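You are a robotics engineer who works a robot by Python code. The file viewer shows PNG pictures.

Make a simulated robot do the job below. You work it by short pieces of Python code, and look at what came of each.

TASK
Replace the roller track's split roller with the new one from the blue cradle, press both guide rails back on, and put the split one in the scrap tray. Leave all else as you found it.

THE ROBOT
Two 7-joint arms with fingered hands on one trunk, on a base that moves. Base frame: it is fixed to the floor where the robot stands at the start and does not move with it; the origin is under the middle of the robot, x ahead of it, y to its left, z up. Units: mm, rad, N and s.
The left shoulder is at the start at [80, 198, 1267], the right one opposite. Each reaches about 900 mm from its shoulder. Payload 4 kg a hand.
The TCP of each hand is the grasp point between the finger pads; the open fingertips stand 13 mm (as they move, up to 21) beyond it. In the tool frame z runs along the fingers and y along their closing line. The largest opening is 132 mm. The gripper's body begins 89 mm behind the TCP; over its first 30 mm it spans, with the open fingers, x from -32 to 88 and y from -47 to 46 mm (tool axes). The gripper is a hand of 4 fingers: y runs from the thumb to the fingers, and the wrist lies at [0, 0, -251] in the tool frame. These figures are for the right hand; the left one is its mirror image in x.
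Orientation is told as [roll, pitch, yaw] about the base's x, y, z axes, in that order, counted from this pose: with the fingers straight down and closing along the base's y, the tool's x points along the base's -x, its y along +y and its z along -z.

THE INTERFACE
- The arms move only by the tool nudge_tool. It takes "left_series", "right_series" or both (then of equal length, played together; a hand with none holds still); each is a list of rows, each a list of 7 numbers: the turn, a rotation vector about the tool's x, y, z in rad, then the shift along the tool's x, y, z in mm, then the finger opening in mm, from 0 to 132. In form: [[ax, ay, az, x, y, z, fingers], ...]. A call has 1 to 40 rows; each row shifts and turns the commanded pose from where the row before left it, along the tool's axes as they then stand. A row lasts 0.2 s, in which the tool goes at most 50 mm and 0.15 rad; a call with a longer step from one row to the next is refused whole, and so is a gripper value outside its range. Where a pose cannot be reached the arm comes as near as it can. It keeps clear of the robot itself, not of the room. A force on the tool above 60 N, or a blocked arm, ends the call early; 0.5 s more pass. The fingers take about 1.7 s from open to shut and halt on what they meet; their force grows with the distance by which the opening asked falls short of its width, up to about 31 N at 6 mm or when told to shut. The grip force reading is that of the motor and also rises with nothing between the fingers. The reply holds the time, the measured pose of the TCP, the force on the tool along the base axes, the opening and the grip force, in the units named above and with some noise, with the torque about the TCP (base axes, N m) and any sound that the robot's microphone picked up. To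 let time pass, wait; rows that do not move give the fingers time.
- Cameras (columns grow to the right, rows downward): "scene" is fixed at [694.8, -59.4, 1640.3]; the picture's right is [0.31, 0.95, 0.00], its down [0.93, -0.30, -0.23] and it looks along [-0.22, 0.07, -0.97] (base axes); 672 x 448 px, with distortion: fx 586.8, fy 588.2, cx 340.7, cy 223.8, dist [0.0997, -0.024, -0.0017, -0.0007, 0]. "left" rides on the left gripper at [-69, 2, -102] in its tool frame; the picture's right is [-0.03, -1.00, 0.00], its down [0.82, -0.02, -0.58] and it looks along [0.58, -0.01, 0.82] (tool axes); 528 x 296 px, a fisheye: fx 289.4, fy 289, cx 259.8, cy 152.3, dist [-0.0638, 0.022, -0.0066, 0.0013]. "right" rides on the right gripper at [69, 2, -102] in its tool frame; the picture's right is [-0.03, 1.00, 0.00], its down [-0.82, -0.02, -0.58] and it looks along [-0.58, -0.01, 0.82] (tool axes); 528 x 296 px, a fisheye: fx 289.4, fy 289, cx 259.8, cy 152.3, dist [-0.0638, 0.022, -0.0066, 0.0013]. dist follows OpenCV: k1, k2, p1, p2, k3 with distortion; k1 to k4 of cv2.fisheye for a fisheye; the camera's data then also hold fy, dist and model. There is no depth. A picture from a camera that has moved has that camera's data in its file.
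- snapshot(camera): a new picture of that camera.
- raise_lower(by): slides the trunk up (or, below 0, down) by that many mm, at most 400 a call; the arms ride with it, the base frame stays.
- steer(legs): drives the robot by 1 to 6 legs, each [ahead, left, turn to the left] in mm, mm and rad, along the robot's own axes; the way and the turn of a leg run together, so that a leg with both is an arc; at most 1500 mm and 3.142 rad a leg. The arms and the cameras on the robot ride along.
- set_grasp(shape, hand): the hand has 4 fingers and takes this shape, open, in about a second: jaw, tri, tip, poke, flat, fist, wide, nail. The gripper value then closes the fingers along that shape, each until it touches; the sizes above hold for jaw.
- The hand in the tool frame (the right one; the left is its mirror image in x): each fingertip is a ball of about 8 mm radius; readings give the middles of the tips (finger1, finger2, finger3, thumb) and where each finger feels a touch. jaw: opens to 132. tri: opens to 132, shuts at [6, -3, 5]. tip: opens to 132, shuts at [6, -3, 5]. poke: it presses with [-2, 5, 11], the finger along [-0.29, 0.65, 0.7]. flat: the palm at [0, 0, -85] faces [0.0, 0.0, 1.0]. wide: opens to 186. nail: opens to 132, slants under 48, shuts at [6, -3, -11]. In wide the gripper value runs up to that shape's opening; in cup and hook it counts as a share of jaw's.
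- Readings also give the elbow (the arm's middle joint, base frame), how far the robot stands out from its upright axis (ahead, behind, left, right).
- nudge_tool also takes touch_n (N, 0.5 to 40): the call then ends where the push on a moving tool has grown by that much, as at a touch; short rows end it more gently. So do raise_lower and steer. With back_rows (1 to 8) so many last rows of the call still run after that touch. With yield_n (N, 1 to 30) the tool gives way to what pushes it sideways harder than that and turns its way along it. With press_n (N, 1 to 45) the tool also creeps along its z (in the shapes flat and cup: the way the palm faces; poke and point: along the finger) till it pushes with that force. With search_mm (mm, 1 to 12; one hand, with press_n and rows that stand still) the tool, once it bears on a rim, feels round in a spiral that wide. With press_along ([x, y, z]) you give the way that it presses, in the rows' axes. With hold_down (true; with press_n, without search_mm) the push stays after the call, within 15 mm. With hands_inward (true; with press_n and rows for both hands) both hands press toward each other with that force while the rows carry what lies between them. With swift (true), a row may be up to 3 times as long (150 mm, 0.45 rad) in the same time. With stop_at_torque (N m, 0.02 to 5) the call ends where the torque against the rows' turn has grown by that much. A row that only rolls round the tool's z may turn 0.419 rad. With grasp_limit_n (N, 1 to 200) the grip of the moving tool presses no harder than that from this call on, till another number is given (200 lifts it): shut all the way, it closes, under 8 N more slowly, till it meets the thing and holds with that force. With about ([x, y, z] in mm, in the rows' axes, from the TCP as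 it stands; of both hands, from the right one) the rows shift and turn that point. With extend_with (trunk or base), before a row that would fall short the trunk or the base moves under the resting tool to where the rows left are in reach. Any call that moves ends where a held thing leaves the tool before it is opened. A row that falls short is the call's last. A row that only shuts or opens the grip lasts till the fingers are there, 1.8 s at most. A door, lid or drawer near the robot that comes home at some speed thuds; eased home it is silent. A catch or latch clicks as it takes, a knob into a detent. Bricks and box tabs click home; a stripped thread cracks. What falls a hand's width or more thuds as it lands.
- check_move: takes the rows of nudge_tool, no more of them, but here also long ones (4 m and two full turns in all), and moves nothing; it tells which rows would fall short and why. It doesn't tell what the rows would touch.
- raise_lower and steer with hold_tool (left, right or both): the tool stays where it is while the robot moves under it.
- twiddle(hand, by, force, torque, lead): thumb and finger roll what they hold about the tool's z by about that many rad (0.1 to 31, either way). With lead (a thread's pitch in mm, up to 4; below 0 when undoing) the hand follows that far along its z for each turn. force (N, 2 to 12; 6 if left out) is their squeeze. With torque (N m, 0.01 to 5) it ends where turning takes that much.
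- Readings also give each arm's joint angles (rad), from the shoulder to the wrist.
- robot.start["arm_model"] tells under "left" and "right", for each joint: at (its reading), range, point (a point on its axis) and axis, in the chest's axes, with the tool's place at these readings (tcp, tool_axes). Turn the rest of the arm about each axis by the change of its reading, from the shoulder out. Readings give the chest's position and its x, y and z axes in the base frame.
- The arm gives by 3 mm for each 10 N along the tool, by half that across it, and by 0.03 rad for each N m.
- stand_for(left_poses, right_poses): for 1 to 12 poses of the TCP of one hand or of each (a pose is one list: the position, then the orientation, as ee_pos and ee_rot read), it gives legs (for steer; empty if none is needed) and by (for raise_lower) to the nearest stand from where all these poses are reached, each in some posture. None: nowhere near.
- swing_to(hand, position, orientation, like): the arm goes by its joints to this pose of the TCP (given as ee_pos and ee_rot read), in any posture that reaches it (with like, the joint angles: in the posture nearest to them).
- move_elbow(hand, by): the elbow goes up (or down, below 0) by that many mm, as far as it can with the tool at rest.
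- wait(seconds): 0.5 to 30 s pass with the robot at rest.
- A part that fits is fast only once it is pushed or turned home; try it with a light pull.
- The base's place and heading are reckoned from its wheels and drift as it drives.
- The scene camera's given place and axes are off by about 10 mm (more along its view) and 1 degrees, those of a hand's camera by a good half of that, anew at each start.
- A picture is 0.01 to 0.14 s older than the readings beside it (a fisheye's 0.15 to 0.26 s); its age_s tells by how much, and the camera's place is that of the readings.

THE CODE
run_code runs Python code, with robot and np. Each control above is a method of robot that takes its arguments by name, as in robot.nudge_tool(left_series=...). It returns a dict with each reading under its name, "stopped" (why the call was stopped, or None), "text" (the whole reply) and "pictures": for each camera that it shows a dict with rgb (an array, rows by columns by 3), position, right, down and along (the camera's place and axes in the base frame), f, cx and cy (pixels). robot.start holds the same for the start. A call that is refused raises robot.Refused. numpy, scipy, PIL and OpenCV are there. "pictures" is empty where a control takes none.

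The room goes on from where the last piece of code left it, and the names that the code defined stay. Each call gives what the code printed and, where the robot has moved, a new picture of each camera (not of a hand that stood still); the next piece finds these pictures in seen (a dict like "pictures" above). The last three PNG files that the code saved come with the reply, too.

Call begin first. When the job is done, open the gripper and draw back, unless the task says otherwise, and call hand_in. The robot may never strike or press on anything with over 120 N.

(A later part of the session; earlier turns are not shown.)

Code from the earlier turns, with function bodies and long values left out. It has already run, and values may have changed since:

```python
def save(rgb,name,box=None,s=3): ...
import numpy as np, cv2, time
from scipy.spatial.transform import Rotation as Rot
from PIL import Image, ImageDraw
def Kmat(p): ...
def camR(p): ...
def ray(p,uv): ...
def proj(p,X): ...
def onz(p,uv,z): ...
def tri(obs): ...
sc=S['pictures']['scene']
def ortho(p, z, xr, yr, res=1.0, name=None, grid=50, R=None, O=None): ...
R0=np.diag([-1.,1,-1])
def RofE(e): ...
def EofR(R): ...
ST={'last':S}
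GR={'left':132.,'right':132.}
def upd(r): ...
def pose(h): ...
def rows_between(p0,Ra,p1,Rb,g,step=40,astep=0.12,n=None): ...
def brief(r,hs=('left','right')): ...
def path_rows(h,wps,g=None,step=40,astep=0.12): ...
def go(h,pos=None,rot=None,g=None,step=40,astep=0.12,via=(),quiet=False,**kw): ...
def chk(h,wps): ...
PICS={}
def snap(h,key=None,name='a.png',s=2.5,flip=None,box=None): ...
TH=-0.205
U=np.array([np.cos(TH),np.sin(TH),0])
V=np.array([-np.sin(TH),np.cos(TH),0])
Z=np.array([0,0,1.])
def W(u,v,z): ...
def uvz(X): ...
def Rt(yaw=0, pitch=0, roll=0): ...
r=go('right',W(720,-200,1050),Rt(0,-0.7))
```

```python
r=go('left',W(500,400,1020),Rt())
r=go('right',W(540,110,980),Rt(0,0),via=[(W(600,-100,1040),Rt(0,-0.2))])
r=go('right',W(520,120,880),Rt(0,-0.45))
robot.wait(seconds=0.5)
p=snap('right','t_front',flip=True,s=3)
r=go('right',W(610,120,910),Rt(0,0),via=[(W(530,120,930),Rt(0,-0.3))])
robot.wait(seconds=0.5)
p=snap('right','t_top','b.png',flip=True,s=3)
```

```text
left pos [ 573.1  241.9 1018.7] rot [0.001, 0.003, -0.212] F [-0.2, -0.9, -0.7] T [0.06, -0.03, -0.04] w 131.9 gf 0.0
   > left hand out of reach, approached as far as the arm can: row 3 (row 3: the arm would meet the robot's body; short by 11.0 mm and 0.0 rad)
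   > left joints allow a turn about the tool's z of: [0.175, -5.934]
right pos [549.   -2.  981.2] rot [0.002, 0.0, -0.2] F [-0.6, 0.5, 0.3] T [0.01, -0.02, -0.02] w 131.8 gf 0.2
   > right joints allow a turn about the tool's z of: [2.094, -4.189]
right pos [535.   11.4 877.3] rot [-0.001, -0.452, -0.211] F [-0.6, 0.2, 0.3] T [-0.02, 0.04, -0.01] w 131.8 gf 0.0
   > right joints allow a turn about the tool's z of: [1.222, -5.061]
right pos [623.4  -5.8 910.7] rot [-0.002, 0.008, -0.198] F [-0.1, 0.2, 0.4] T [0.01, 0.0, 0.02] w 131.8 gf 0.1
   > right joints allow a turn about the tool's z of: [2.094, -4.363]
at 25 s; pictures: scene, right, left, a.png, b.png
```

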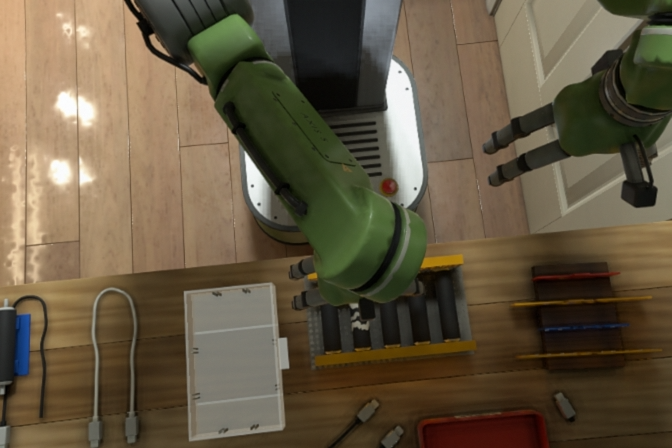

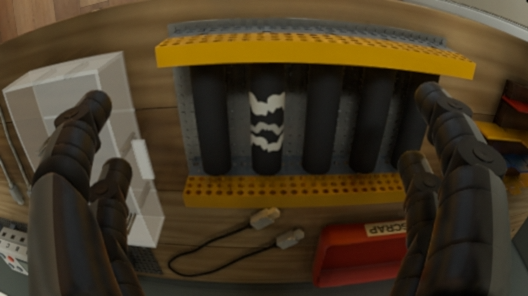

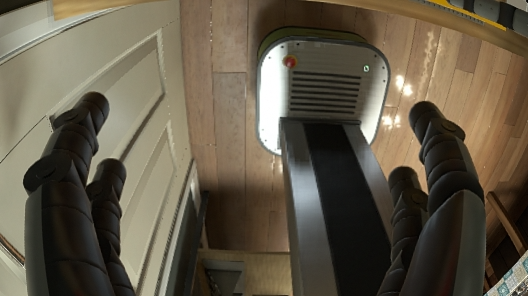

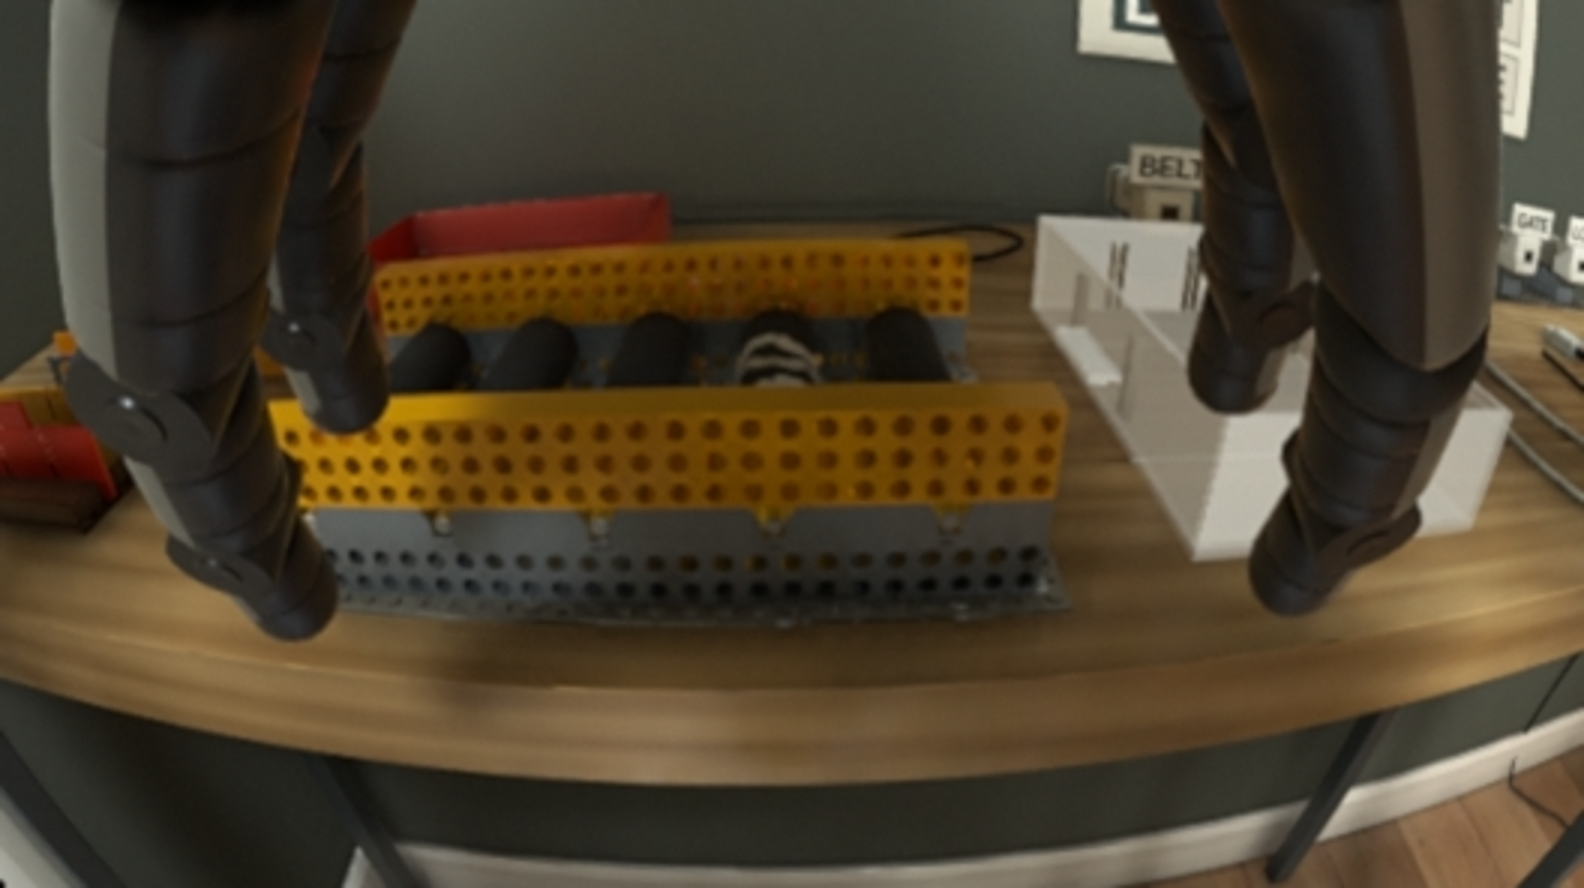

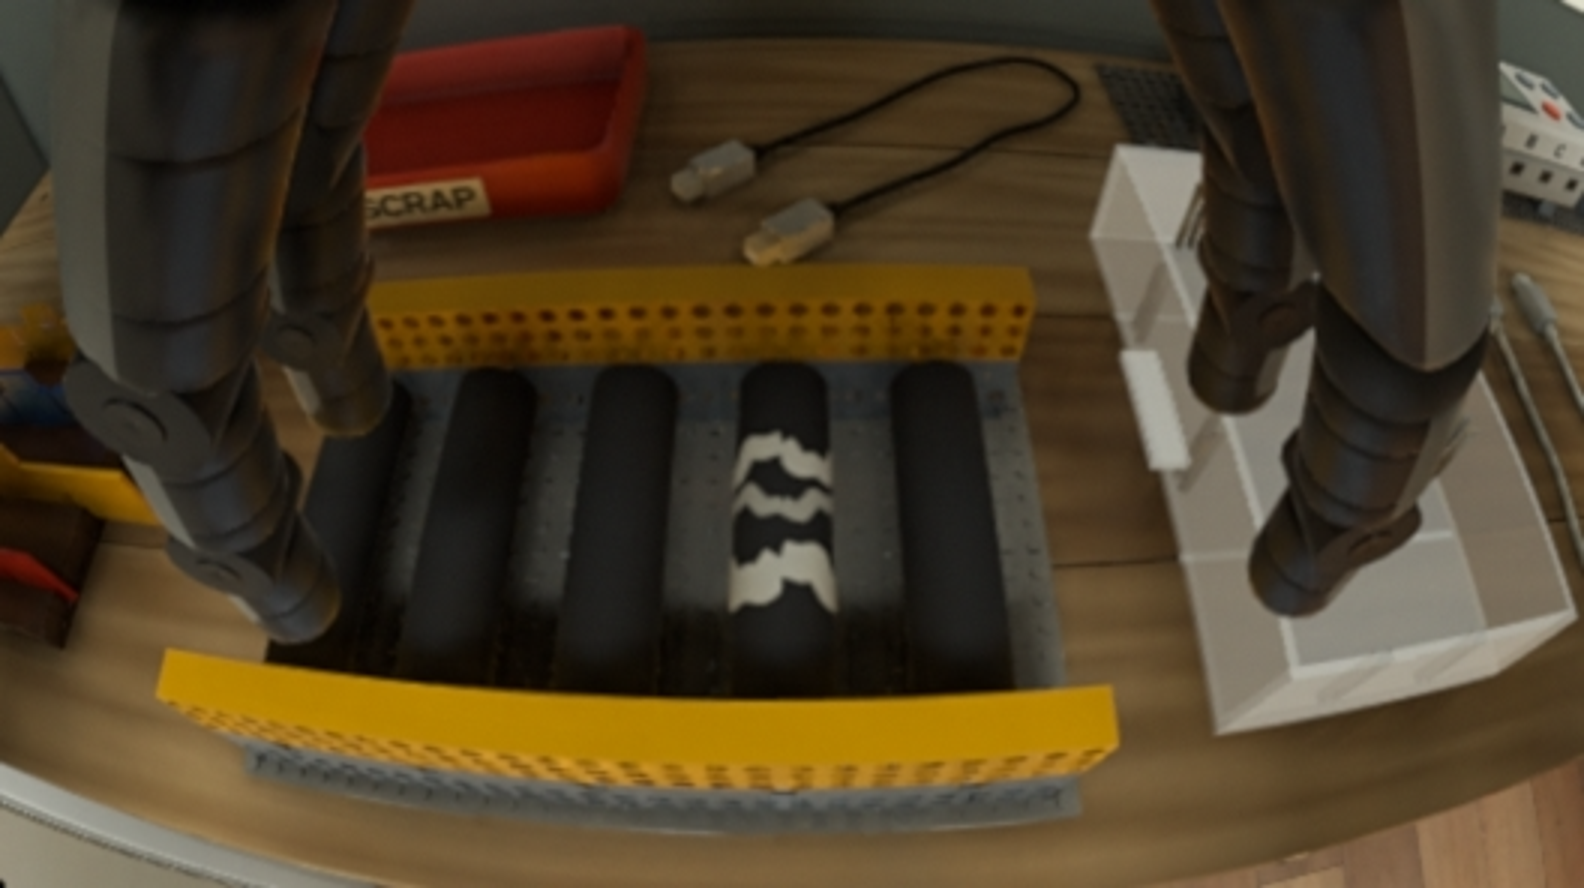

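```python
def crop(p,box,s,name,flip=True,gain=1.0,gamma=1.0):
    # box in coordinates of the (flipped) picture at scale 1
    a=p['rgb'][::-1,::-1] if flip else p['rgb']
    a=np.clip(255*(a/255.*gain)**gamma,0,255).astype(np.uint8)
    im=Image.fromarray(np.ascontiguousarray(a)).crop(box); im=im.resize((im.width*s,im.height*s),Image.LANCZOS); im.save(name); return im
crop(PICS['t_front'],(180,110,370,220),8,'a.png',gamma=0.7)
r=go('right',W(555,150,865),Rt(0,-0.0),via=[(W(520,130,920),Rt(0,0))]) if False else None
r=go('right',W(530,150,850),Rt(0,-0.65),via=[(W(520,130,925),Rt(0,-0.3))])
robot.wait(seconds=0.5)
p=snap('right','t_front2','b.png',flip=True,s=3)
crop(p,(130,130,400,260),6,'c.png',gamma=0.7)
```

```text
right pos [549.8  39.1 850.8] rot [0.003, -0.658, -0.21] F [0.3, 0.7, 0.6] T [-0.01, 0.0, -0.05] w 131.8 gf 0.1
   > right joints allow a turn about the tool's z of: [0.873, -5.585]
at 27 s; pictures: scene, right, a.png, b.png, c.png
```

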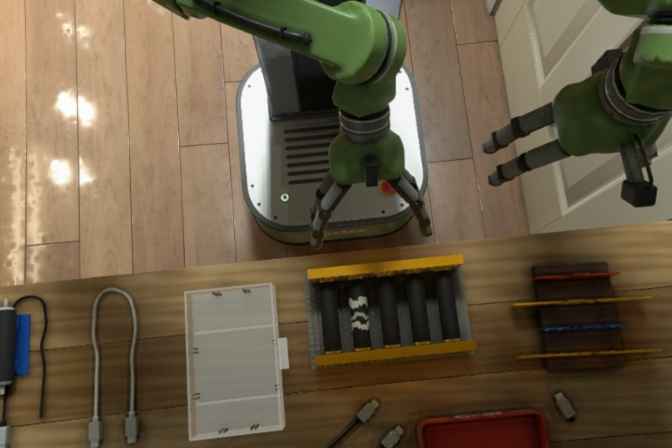

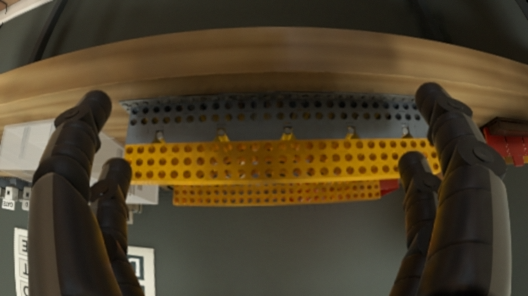

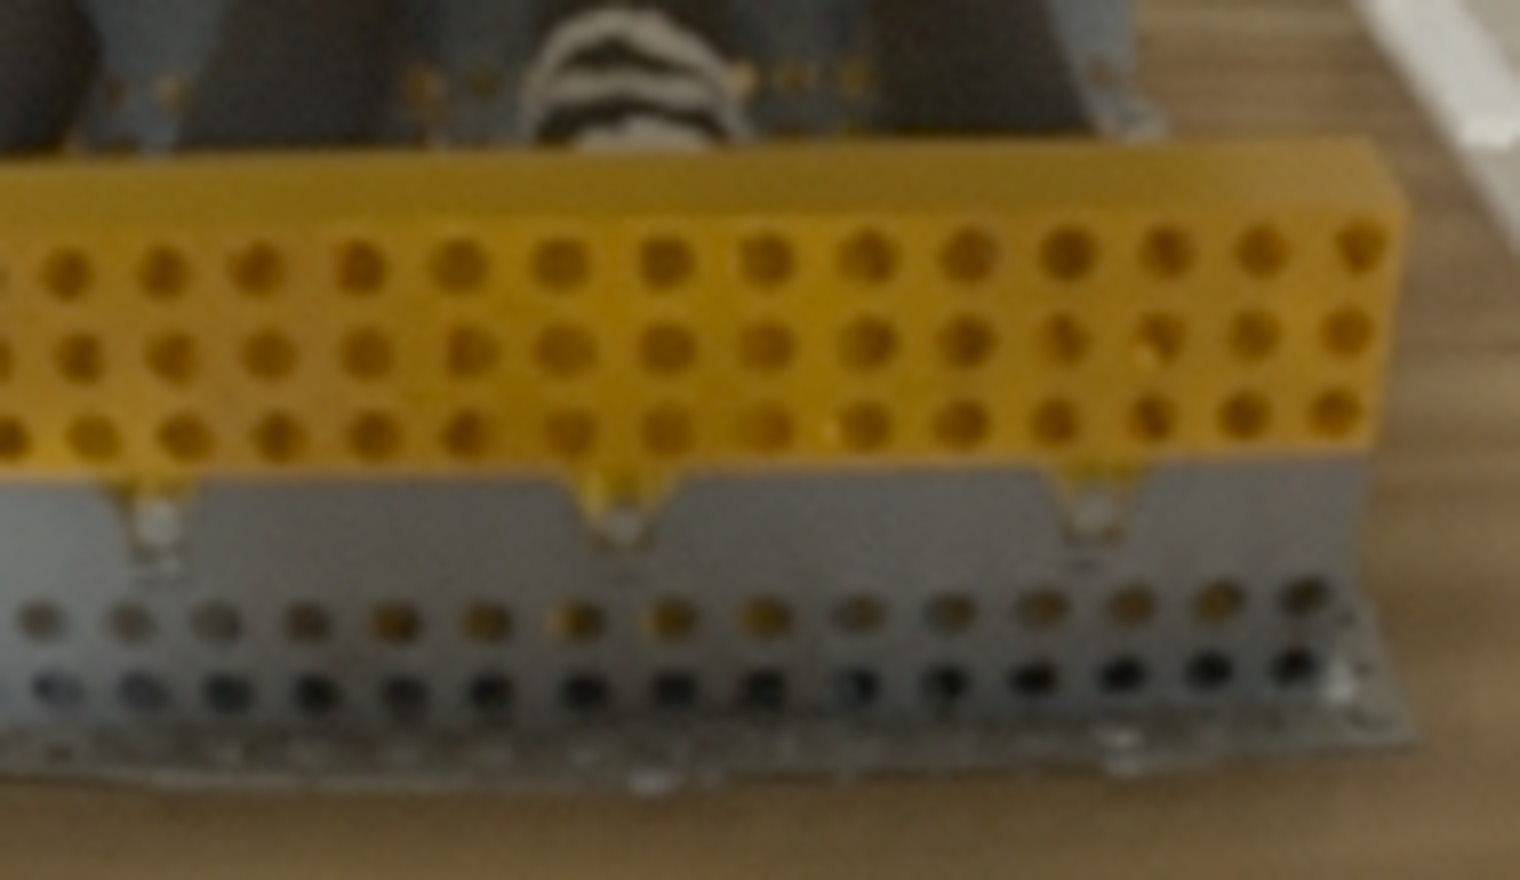

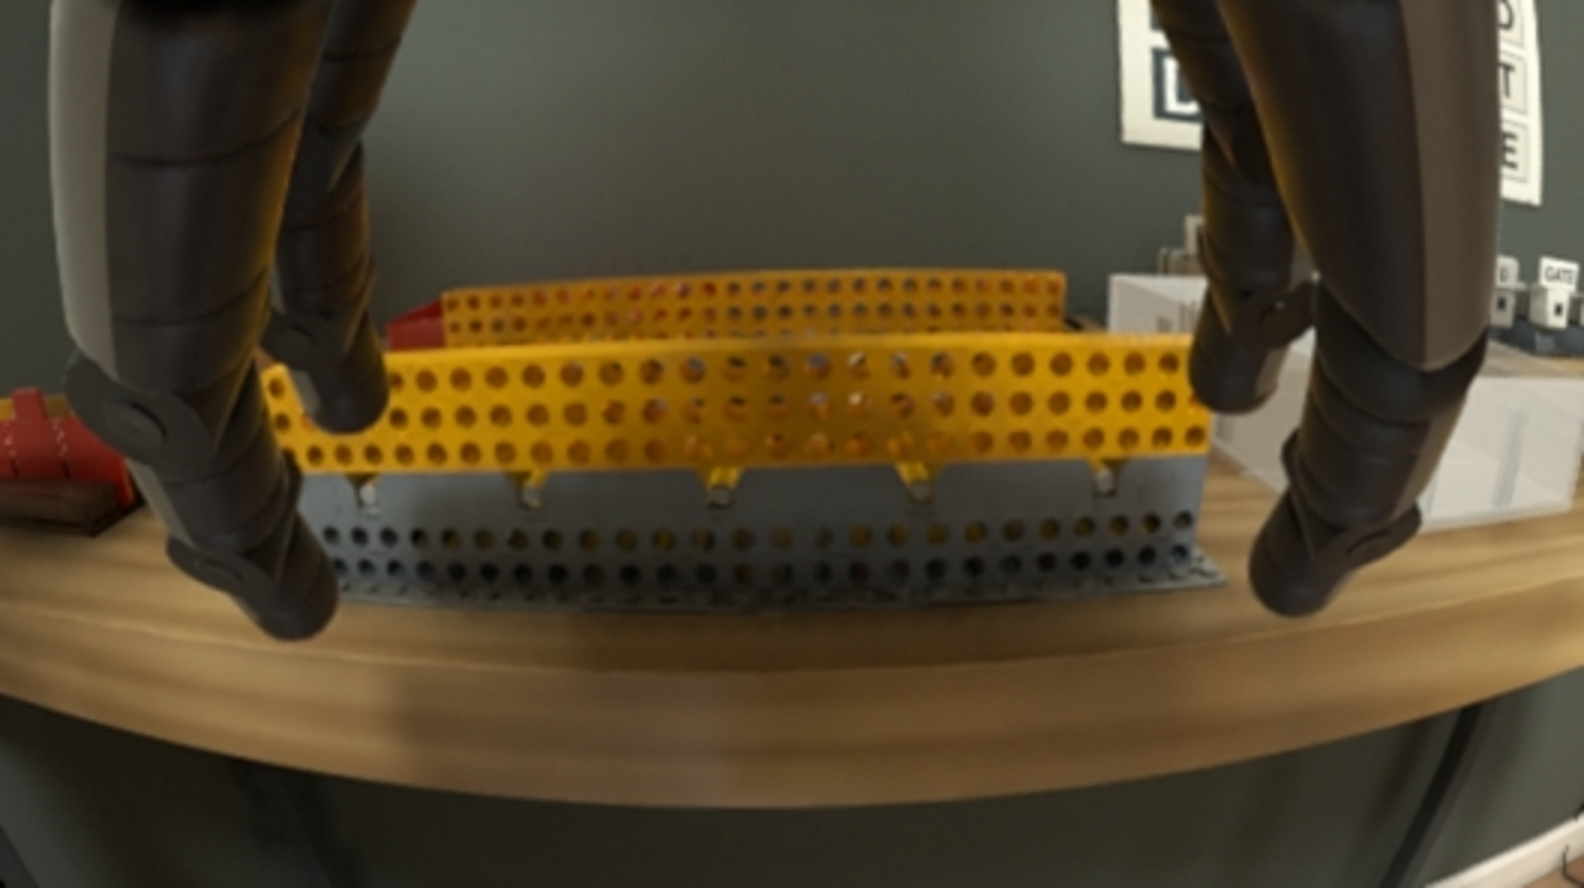

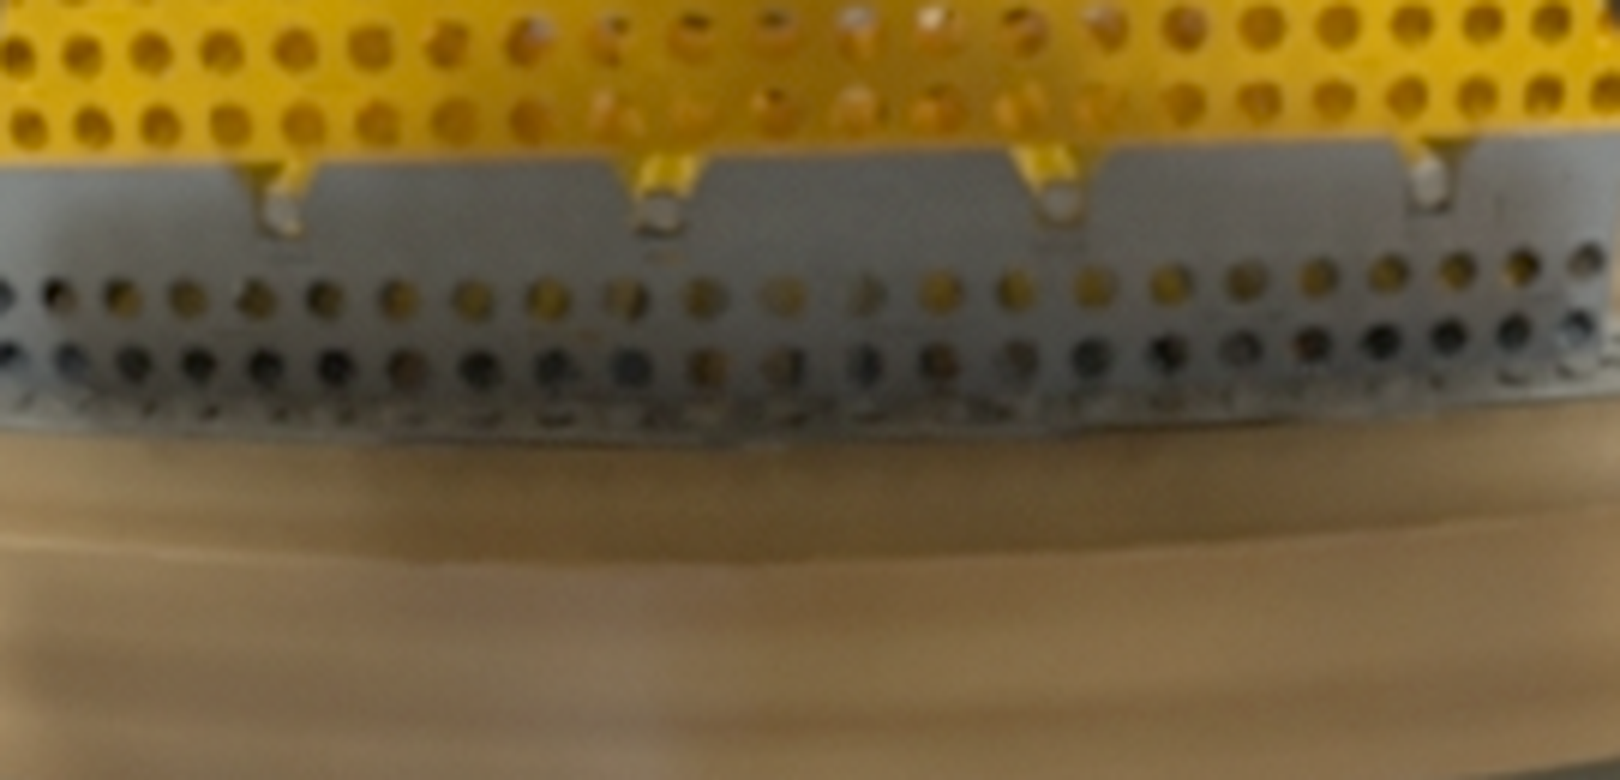

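```python
def settle_snap(h,key,name=None,flip=True,s=3,n=1):
    upd(robot.wait(seconds=0.5))
    p=snap(h,key,name,s=s,flip=flip)
    p['tcp'],p['R']=pose(h); p['hand']=h
    return p
r=go('right',W(625,70,930),Rt(np.pi/2),via=[(W(520,140,930),Rt(0,-0.3)),(W(560,100,950),Rt(0,0))])
p=settle_snap('right','y90','a.png')
r=go('right',W(625,240,930),Rt(-np.pi/2),via=[(W(625,150,950),Rt(0,0))])
p=settle_snap('right','ym90','b.png')
```

```text
right pos [625.9 -58.4 930.1] rot [0.003, 0.002, 1.362] F [-0.6, 0.0, -0.4] T [-0.01, -0.02, -0.02] w 131.8 gf 0.0
   > right joints allow a turn about the tool's z of: [3.84, -2.618]
right pos [659.8 107.  930.3] rot [0.001, 0.001, -1.769] F [0.9, 0.5, 0.2] T [0.02, 0.01, -0.02] w 131.8 gf 0.0
   > right joints allow a turn about the tool's z of: [0.175, -6.109]
at 40 s; pictures: scene, right, a.png, b.png
```

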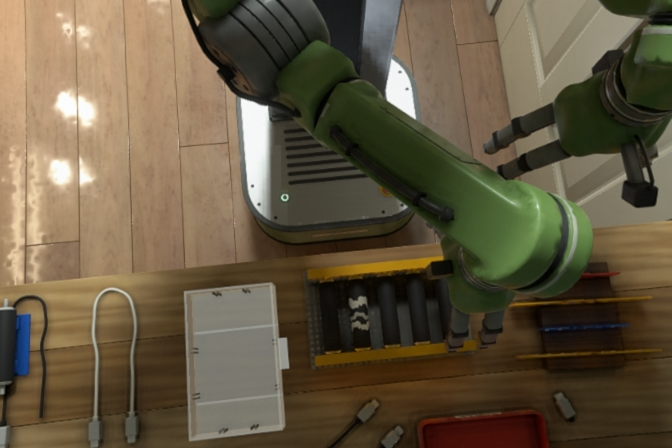

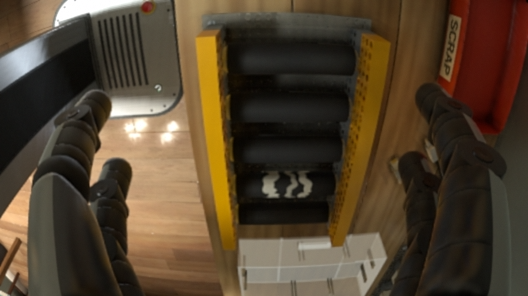

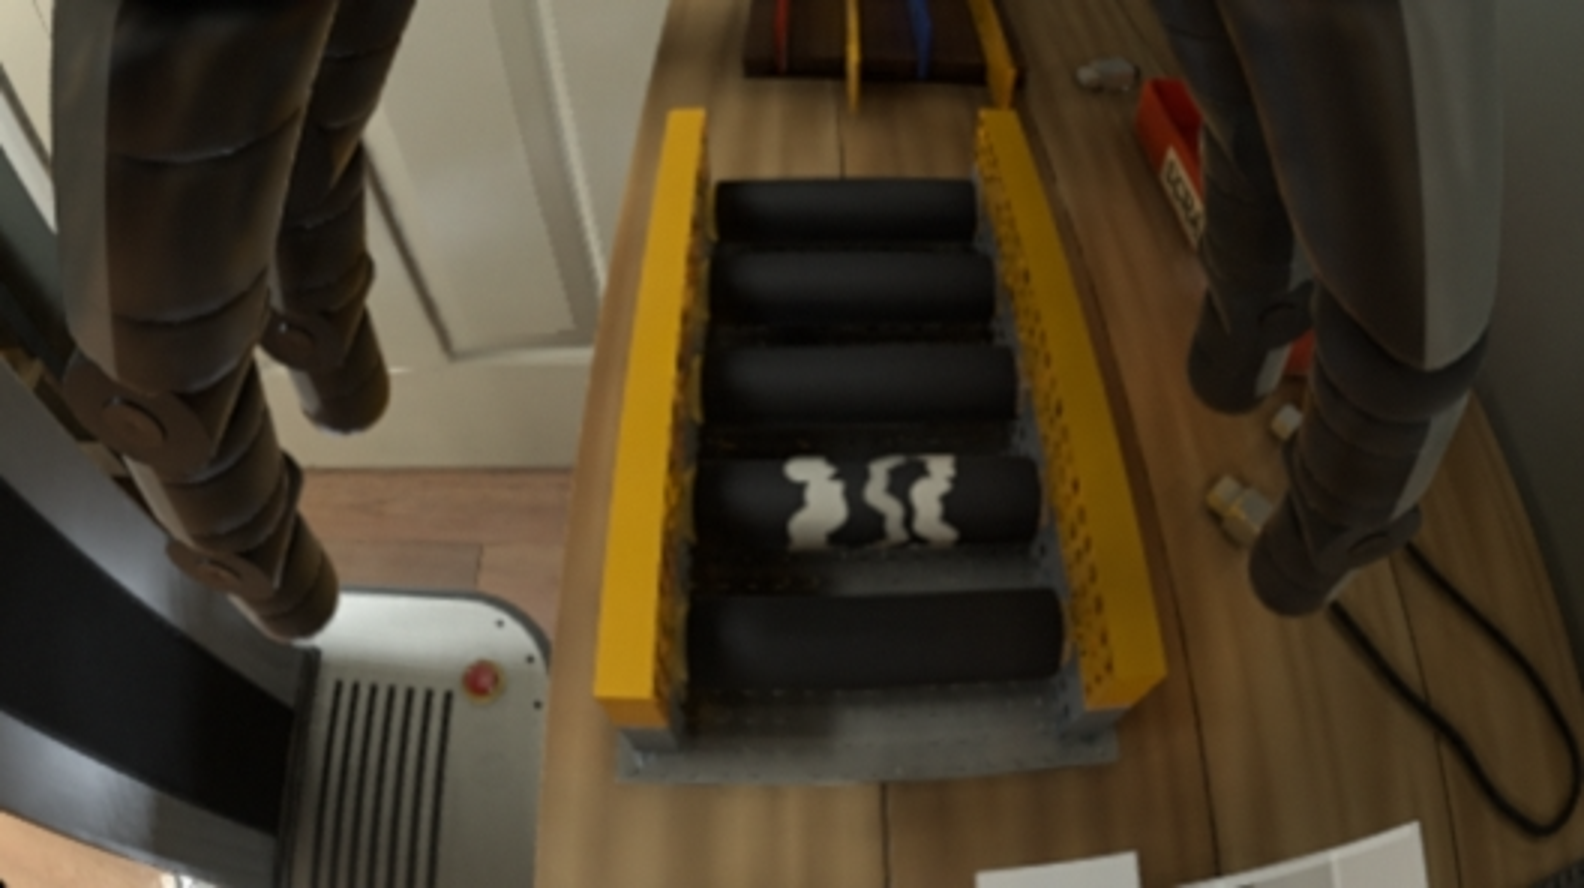

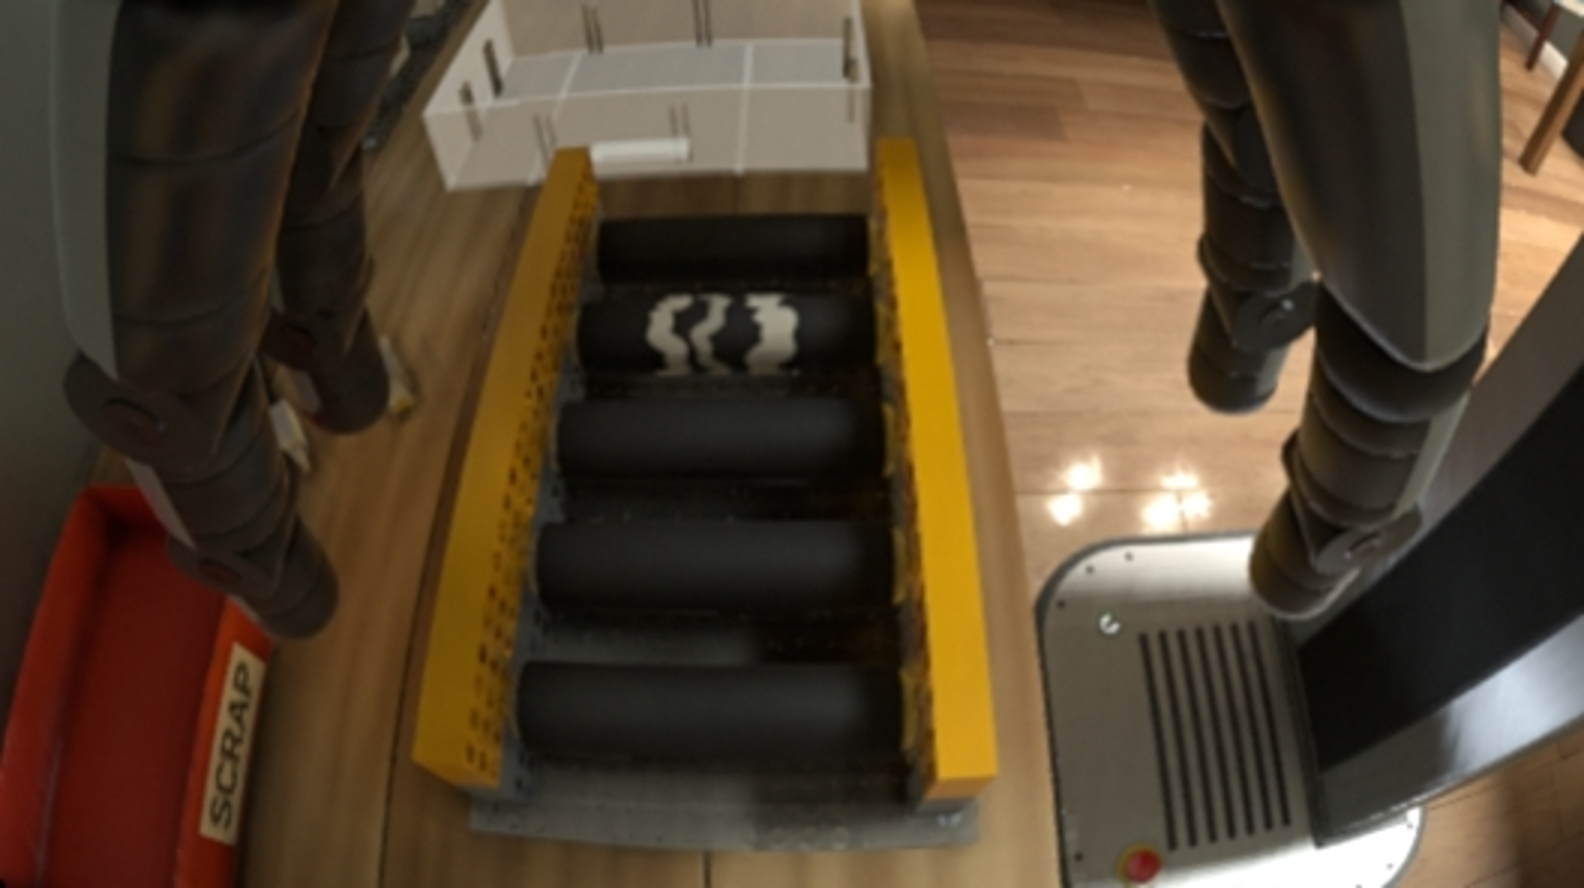

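```python
from scipy.optimize import least_squares
def F3(X,Y): return np.array([527.5-X/3,295.5-Y/3])
OBS={'y90':dict(NRot=(595,696),NRit=(652,698),NLot=(669,110),NLit=(703,109),FLit=(981,111),FLot=(1014,109),FRot=(1165,674),FRib=(1085,711),FRob=(1130,707),NRob=(613,728),NRib=(667,728),PNR=(617,780),PFR=(1117,760)),
'ym90':dict(NLot=(997,775),NLit=(940,779),NRot=(913,140),NRit=(879,140),FRit=(587,148),FRot=(557,150),FLot=(415,759),FLib=(497,790),NLob=(979,797),NLib=(926,799),PNL=(978,842),PFL=(470,830)),
't_top':dict(NRit=(1112,686),NRot=(1118,745),NLit=(167,650),NLot=(157,693),FRot=(1027,268),FRit=(1034,300),FRib=(1019,358),PNR=(1081,812),PNL=(246,771)),
't_front':dict(NRit=(1055,382),NRot=(1068,402),NRob=(1054,497),FRot=(965,240),FRib=(967,315),PNR=(1072,606)),
't_front2':dict(NRob=(1209,453),FRit=(1066,274),FLit=(443,293),NLot=(262,370),PNR=(1228,583))}
def corr(p,c):
    q=dict(p);Rc=camR(p);R2=Rc@Rot.from_rotvec(c[3:6]).as_matrix()
    q['position']=p['position']+Rc@c[:3];q['right'],q['down'],q['along']=R2[:,0],R2[:,1],R2[:,2]
    return q
def mpt(n,m):
    u0,v0,yaw,zt,L,w,half,h,pu,pv,pz=m
    if n[0]=='P':
        a=(-1 if n[1]=='N' else 1)*pu;b=(-1 if n[2]=='R' else 1)*pv;z=pz
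    else:
        a=(-1 if n[0]=='N' else 1)*(half+(w/2 if n[2]=='o' else -w/2));b=(-1 if n[1]=='R' else 1)*L/2;z=zt-(h if n[3]=='b' else 0)
    return W(u0+a*np.cos(yaw)-b*np.sin(yaw),v0+a*np.sin(yaw)+b*np.cos(yaw),z)
keys=list(OBS)
def res(x,show=False):
    m=x[:11];c=x[11:17];out=[]
    for i,k in enumerate(keys):
        e=x[17+6*i:23+6*i]
        q=corr(corr(PICS[k],c),e)
        for n,xy in OBS[k].items():
            d=proj(q,mpt(n,m))-F3(*xy); out+=list(d/0.5)
            if show and np.abs(d).max()>0.9: print(k,n,d)
        out+=list(e[:3]/0.5)+list(e[3:]/0.002)
    out+=list(c[:3]/5)+list(c[3:]/0.012)
    return np.array(out)
x0=np.r_[629,154,0,870,208,12,55,25,70,112,812,np.zeros(6+6*len(keys))]
sol=least_squares(res,x0,x_scale='jac');res(sol.x,True)
np.set_printoptions(precision=4)
print(sol.x[:11],sol.x[11:17],sol.cost);print(sol.x[17:].reshape(-1,6))
cov=np.linalg.inv(sol.jac.T@sol.jac);print(np.sqrt(np.diag(cov))[:17])
np.set_printoptions(precision=1)
M=sol.x[:11];CC={'right':sol.x[11:17],'left':np.zeros(6)}
p=PICS['y90'];q=corr(p,CC['right'])
for t in ST['last']['right_fingertips']:
    X=p['tcp']+p['R']@np.array(t);a=proj(p,X);b=proj(q,X);print(t,(np.array([527.5,295.5])-a)*3,(np.array([527.5,295.5])-b)*3)
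```

```text
y90 NRit [ 1.  -0.1]
y90 NRob [-1.1  0.7]
t_front NRot [-0.5 -1.1]
[646.2586 163.7364  -0.0076 852.8938 212.5491  12.1871  57.3077  24.1811  69.0324 114.1752 799.0238] [-2.6533  0.0959  3.7444  0.0024  0.0043 -0.0011] 28.996111640360905
[[-0.1638  0.2567 -0.077   0.0003 -0.0018 -0.0002]
 [ 0.1036  0.218   0.0439 -0.0019 -0.0006  0.0011]
 [-0.1706 -0.1473 -0.0233  0.001   0.0002 -0.0003]
 [-0.3159 -0.7525 -0.2043  0.0016 -0.0001  0.0001]
 [ 0.52    0.4261  0.298  -0.001   0.0025 -0.0007]]
[0.3988 0.3755 0.0046 1.1288 1.8262 0.1867 0.5051 0.3314 0.6271 0.9941 1.1085 0.9681 0.8536 2.2647 0.0018 0.004  0.0034]
[18.5, 73.7, 4.9] [322.4 569.2] [300.3 569.8]
[-18.2, 73.0, 5.5] [379.7 383.1] [361.  380.6]
[-17.8, -73.7, 5.5] [1215.3  369.4] [1215.6  366.8]
[18.0, -74.0, 5.1] [1277.   547.3] [1278.5  550.7]
at 40 s; pictures: none, as the robot has not moved
```

```python
def show(h):
    r=ST['last'];p,R=pose(h)
    e=Rot.from_matrix(Rot.from_euler('z',-TH).as_matrix()@R@R0.T).as_euler('xyz')
    print(h,'uvz',uvz(p),'rpy',np.round(e,3).tolist(),'F(uvz)',uvz(r[h+'_wrist_force']),'T',np.round(uvz(r[h+'_ft_torque']),2).tolist(),'w',r[h+'_grip_width'],'gf',r[h+'_grip_force'])
def brief(r,hs=('left','right')):
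    if r.get('stopped'): print('STOPPED:',r['stopped'])
    for h in hs: show(h)
    known=('time','left_','right_','trunk','robot x','stands','chest','left joints allow','right joints allow')
    for l in r['text'].split('\n'):
        if not l.startswith(known) or 'touch' in l: print('   >',l)
def grip(h,g,n=1,**kw):
    GR[h]=g
    r=upd(robot.nudge_tool(**{h+'_series':[[0,0,0,0,0,0,float(g)]]*n},**kw));brief(r,(h,));return r
YT=-0.0076
r=go('right',W(589,164,900),Rt(np.pi/2+YT),via=[(W(625,170,950),Rt(0,0))])
grip('right',0)
print(ST['last']['right_fingertips'])
p=settle_snap('right','closed1','a.png')
r=go('right',W(589,164,880),Rt(np.pi/2+YT))
r=go('right',W(589,164,855),Rt(np.pi/2+YT),step=1.5,touch_n=3)
upd(robot.wait(seconds=0.5));show('right');print(ST['last']['text'])
p=settle_snap('right','closed2','b.png')
```

```text
right uvz [587.6 163.6 898.6] rpy [0.003, 0.0, 1.567] F(uvz) [-0.2  0.4  0.1] T [-0.01, -0.0, 0.05] w 131.8 gf 0.0
right uvz [587.9 163.8 898.8] rpy [0.006, -0.001, 1.563] F(uvz) [ 0.2  0.1 -0.2] T [0.04, -0.03, -0.01] w 0.1 gf 30.5
[[17.9, 5.7, 5.6], [-18.2, 5.9, 5.9], [-17.9, -5.8, 6.2], [18.2, -5.5, 4.2]]
right uvz [589.6 162.8 881.4] rpy [-0.005, 0.002, 1.562] F(uvz) [-0.5 -0.3 -0.5] T [-0.0, 0.01, 0.01] w 0.1 gf 31.0
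STOPPED: stopped in row 11 (right hand): the force on the tool changed by as much as was asked; the commanded pose now lies on the row's line, as far along as the tool got
right uvz [590.1 164.6 868. ] rpy [-0.005, 0.0, 1.562] F(uvz) [-0.1 -0.9  0.1] T [0.02, 0.01, -0.06] w 0.1 gf 31.0
   > stopped in row 11 (right hand): the force on the tool changed by as much as was asked; the commanded pose now lies on the row's line, as far along as the tool got
right uvz [592.6 165.1 868.4] rpy [-0.005, 0.0, 1.562] F(uvz) [-1.  -0.8 -0.2] T [0.05, 0.02, 0.01] w 0.1 gf 30.9
time: 55.7
left_ee_pos: [572.6, 242.8, 1018.2]
left_ee_rot: [-0.001, 0.003, -0.213]
left_wrist_force: [-0.1, -0.2, 1.1]
left_mean force: [0.4, 0.05, 0.14]
left_ft_torque: [-0.01, 0.0, 0.0]
left_grip_width: 131.9
left_grip_force: 0.2
left_shape: jaw
left_fingertips: [[-17.3, 74.0, 5.8], [17.6, 73.9, 5.0], [17.8, -74.4, 5.4], [-18.0, -74.2, 5.2]]
left_joint angles: [0.103, -1.077, 1.632, 1.482, 1.929, 2.772, -2.887]
left_elbow: [284.3, 272.3, 1166.2]
right_ee_pos: [613.8, 41.0, 868.4]
right_ee_rot: [-0.005, 0.0, 1.357]
right_wrist_force: [-1.1, -0.6, -0.2]
right_mean force: [-0.22, -0.37, 0.2]
right_ft_torque: [0.05, 0.01, 0.01]
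right_grip_width: 0.1
right_grip_force: 30.9
right_shape: jaw
right_fingertips: [[17.9, 5.7, 5.6], [-17.6, 4.7, 5.0], [-17.5, -3.9, 4.8], [19.0, -4.0, 4.6]]
right_joint angles: [-0.606, -0.194, 0.904, 1.04, 2.379, 2.173, -0.155]
right_elbow: [326.5, -74.2, 1100.1]
trunk travel left (down, up): [-779.0, 61.0]
robot x, y, heading: [194.5, 91.9, -0.215]
stands out: [472.0, 275.0, 308.0, 297.0]
chest position: [195.2, 95.0, 1370.3]
chest axes: [[0.9776, -0.2107, -0.0011], [0.2107, 0.9776, -0.0005], [0.0012, 0.0003, 1.0]]
at 56 s; pictures: scene, right, a.png, b.png
```

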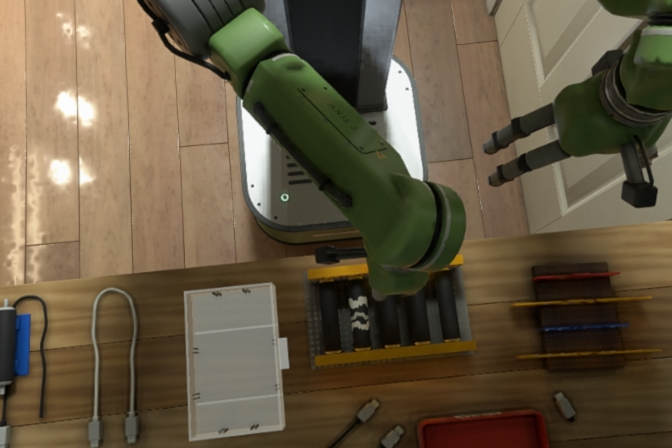

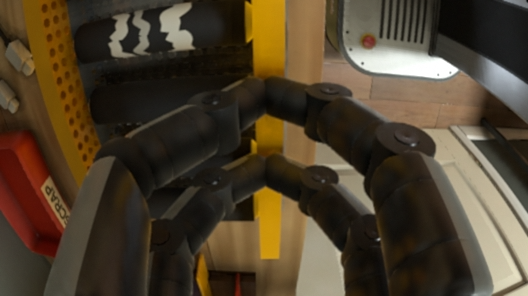

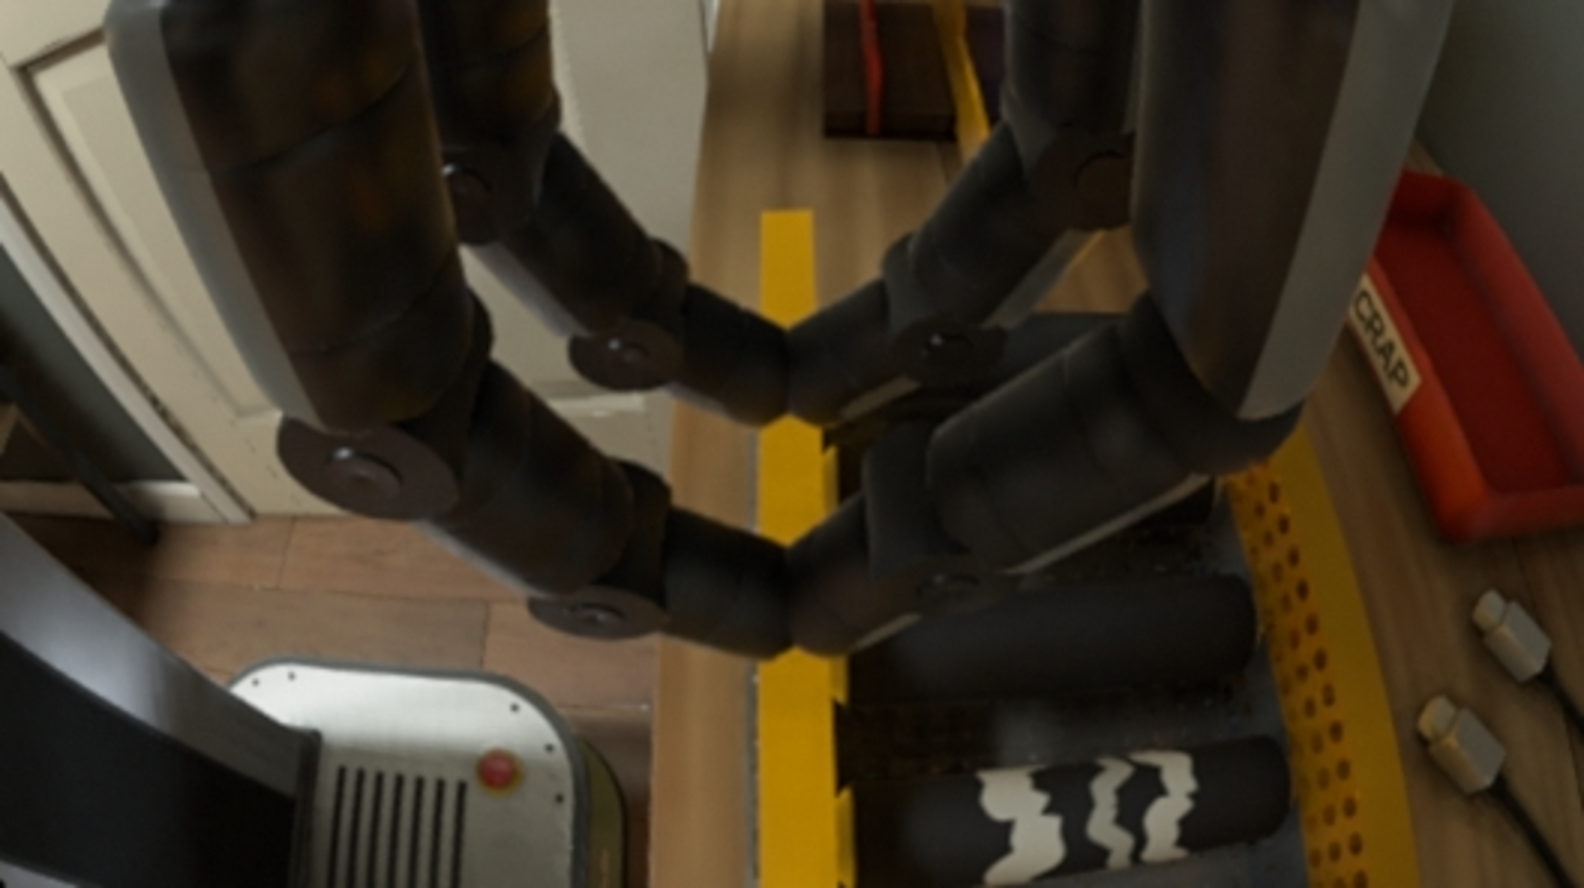

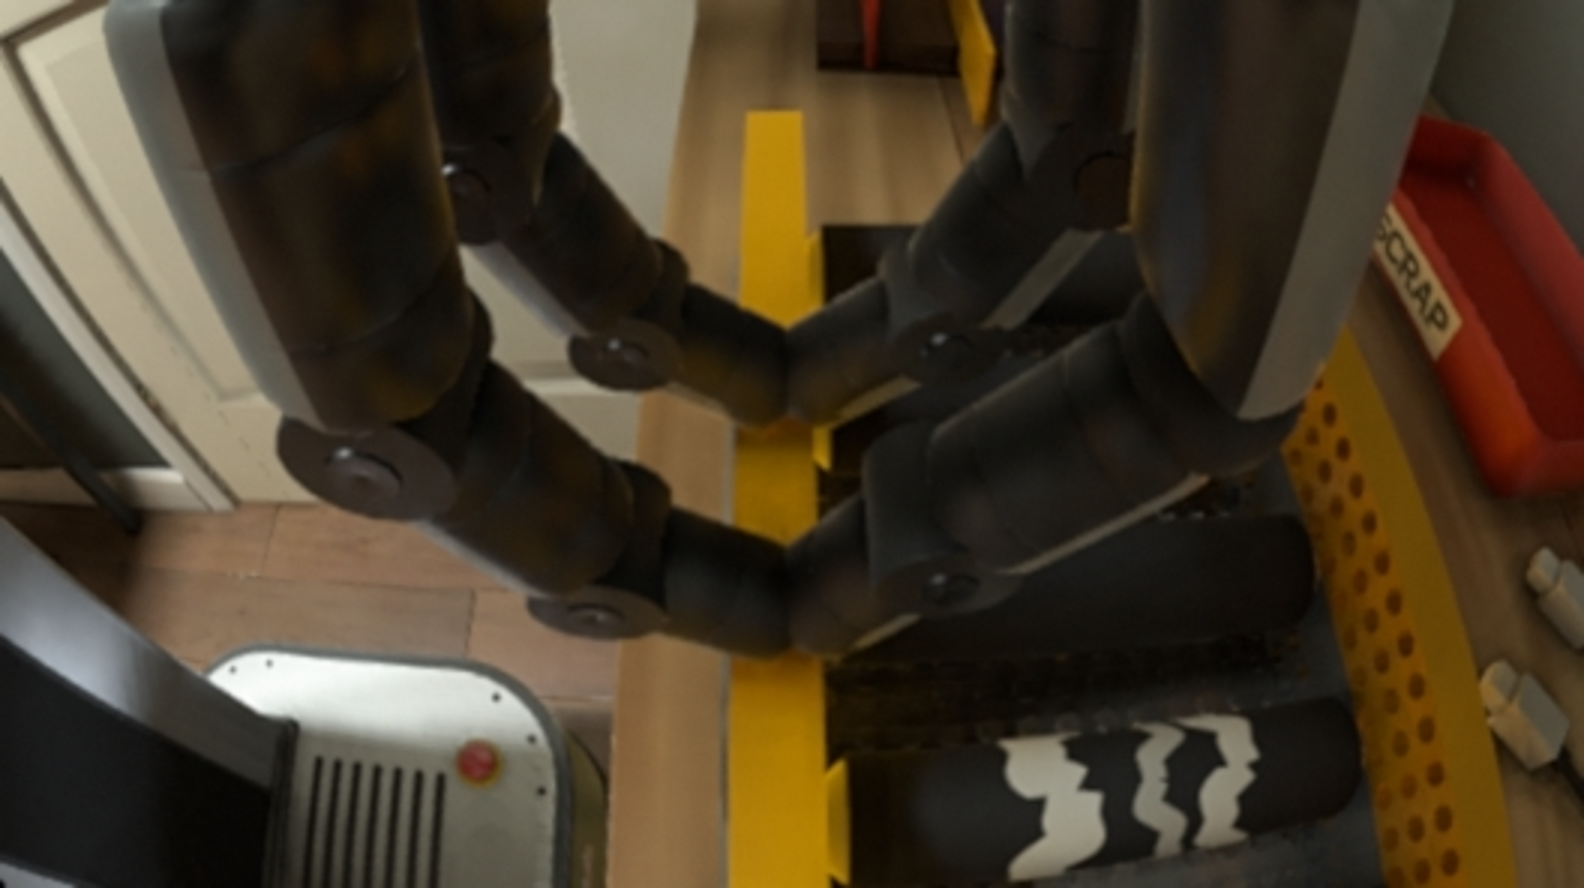

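```python
r=go('right',W(589,164,900),Rt(np.pi/2+YT))
def toolray(p,XY,xplane,h='right'):
    q=corr(p,CC[h]);d=p['R'].T@ray(q,F3(*XY));o=p['R'].T@(q['position']-p['tcp'])
    return o+d*(xplane-o[0])/d[0]
p=PICS['closed2']
for n,XY,xp in [('near distal L',(595,612),27),('near mid L',(365,470),28),('near distal R',(950,590),27),('far distal L',(622,350),-9),('far distal R',(945,350),-9),('far mid R',(1105,180),-8),('tipmeet near',(788,600),18),('tipmeet far',(788,372),-18)]:
    print(n,toolray(p,XY,xp))
OBS['closed2']=dict(NLot=(748,111),NLit=(802,110));OBS['closed1']=dict(NLot=(762,211),NLit=(814,210))
keys=list(OBS)
def res2(x): return np.r_[res(x),(x[3]-855.3)/0.7]
x0=np.r_[sol.x[:17],np.zeros(6*len(keys))]
sol=least_squares(res2,x0,x_scale='jac');res(sol.x,True)
np.set_printoptions(precision=4);print(sol.x[:11],sol.x[11:17],sol.cost);print(sol.x[17:].reshape(-1,6));np.set_printoptions(precision=1)
M=sol.x[:11];CC['right']=sol.x[11:17]
def faceview(p,u,vr,zr,res,name,h='right',grid=10):
    q=corr(p,CC[h]);vs=np.arange(vr[1],vr[0],-res);zs=np.arange(zr[1],zr[0],-res)
    VV,ZZ=np.meshgrid(vs,zs);P=np.outer(u-(VV.ravel()-M[1])*M[2],U)+np.outer(VV.ravel(),V)+np.outer(ZZ.ravel(),Z)
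    uv=proj(q,P).astype(np.float32)
    a=cv2.remap(p['rgb'],uv[:,0].reshape(VV.shape),uv[:,1].reshape(VV.shape),cv2.INTER_CUBIC)
    a=(255*(a/255.)**0.7).astype(np.uint8)
    im=Image.fromarray(a);d=ImageDraw.Draw(im)
    for v in np.arange(np.ceil(vr[0]/grid)*grid,vr[1],grid):
        c=(vr[1]-v)/res;d.line([c,0,c,8],fill=(0,255,255));d.text((c+2,8),f'{v:.0f}',fill=(0,255,255))
    for z in np.arange(np.ceil(zr[0]/grid)*grid,zr[1],grid):
        c=(zr[1]-z)/res;d.line([0,c,8,c],fill=(0,255,255));d.text((10,c-4),f'{z:.0f}',fill=(0,255,255))
    if name: im.save(name)
    return im
un=M[0]-M[6]-M[5]/2
faceview(PICS['t_front2'],un,(45,285),(790,870),0.16,'a.png')
faceview(PICS['t_front'],un,(45,285),(790,870),0.16,'b.png')
grip('right',26)
p=settle_snap('right','g26','c.png');print(ST['last']['right_fingertips'])
```

```text
right uvz [587.2 165.  897.8] rpy [0.002, -0.003, 1.561] F(uvz) [0.3 0.7 0.5] T [-0.02, -0.0, 0.01] w 0.1 gf 31.5
near distal L [27.  22.2 -7.5]
near mid L [ 28.   37.1 -39.9]
near distal R [ 27.  -18.2 -12.2]
far distal L [ -9.   21.5 -11.8]
far distal R [ -9.  -21.9 -10.4]
far mid R [ -8.  -36.9 -41.5]
tipmeet near [18.  -0.1  9.4]
tipmeet far [-18.   -0.6   4.9]
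y90 NRob [-1.1  0.7]
t_front NRot [-0.4 -1. ]
[646.3926 163.6953  -0.0116 854.4469 210.7162  12.2166  56.8348  24.0347  68.5147 113.2289 800.8785] [-1.4518  1.378   4.5061  0.0029  0.0011  0.001 ] 36.6043647555279
[[-0.52    0.2386 -0.0847  0.0002 -0.0027  0.0001]
 [ 0.0705  0.1026 -0.1326 -0.0017 -0.0008  0.0015]
 [-0.3078 -0.412  -0.4368  0.0019 -0.0002  0.0002]
 [-0.2182 -0.5221 -0.1675  0.001   0.0001 -0.    ]
 [ 0.4342  0.7622  0.7306 -0.0019  0.002  -0.0011]
 [ 0.3387 -0.3114  0.1253  0.0011  0.001  -0.0004]
 [ 0.188   0.156   0.0108 -0.0005  0.0007 -0.0002]]
right uvz [587.2 164.6 898.1] rpy [0.003, -0.003, 1.561] F(uvz) [0.2 0.6 0.4] T [0.0, -0.02, -0.01] w 26.0 gf 0.1
[[18.6, 21.3, 5.2], [-18.5, 21.1, 5.0], [-18.4, -20.7, 4.7], [18.1, -20.9, 5.6]]
at 59 s; pictures: scene, right, a.png, b.png, c.png
```

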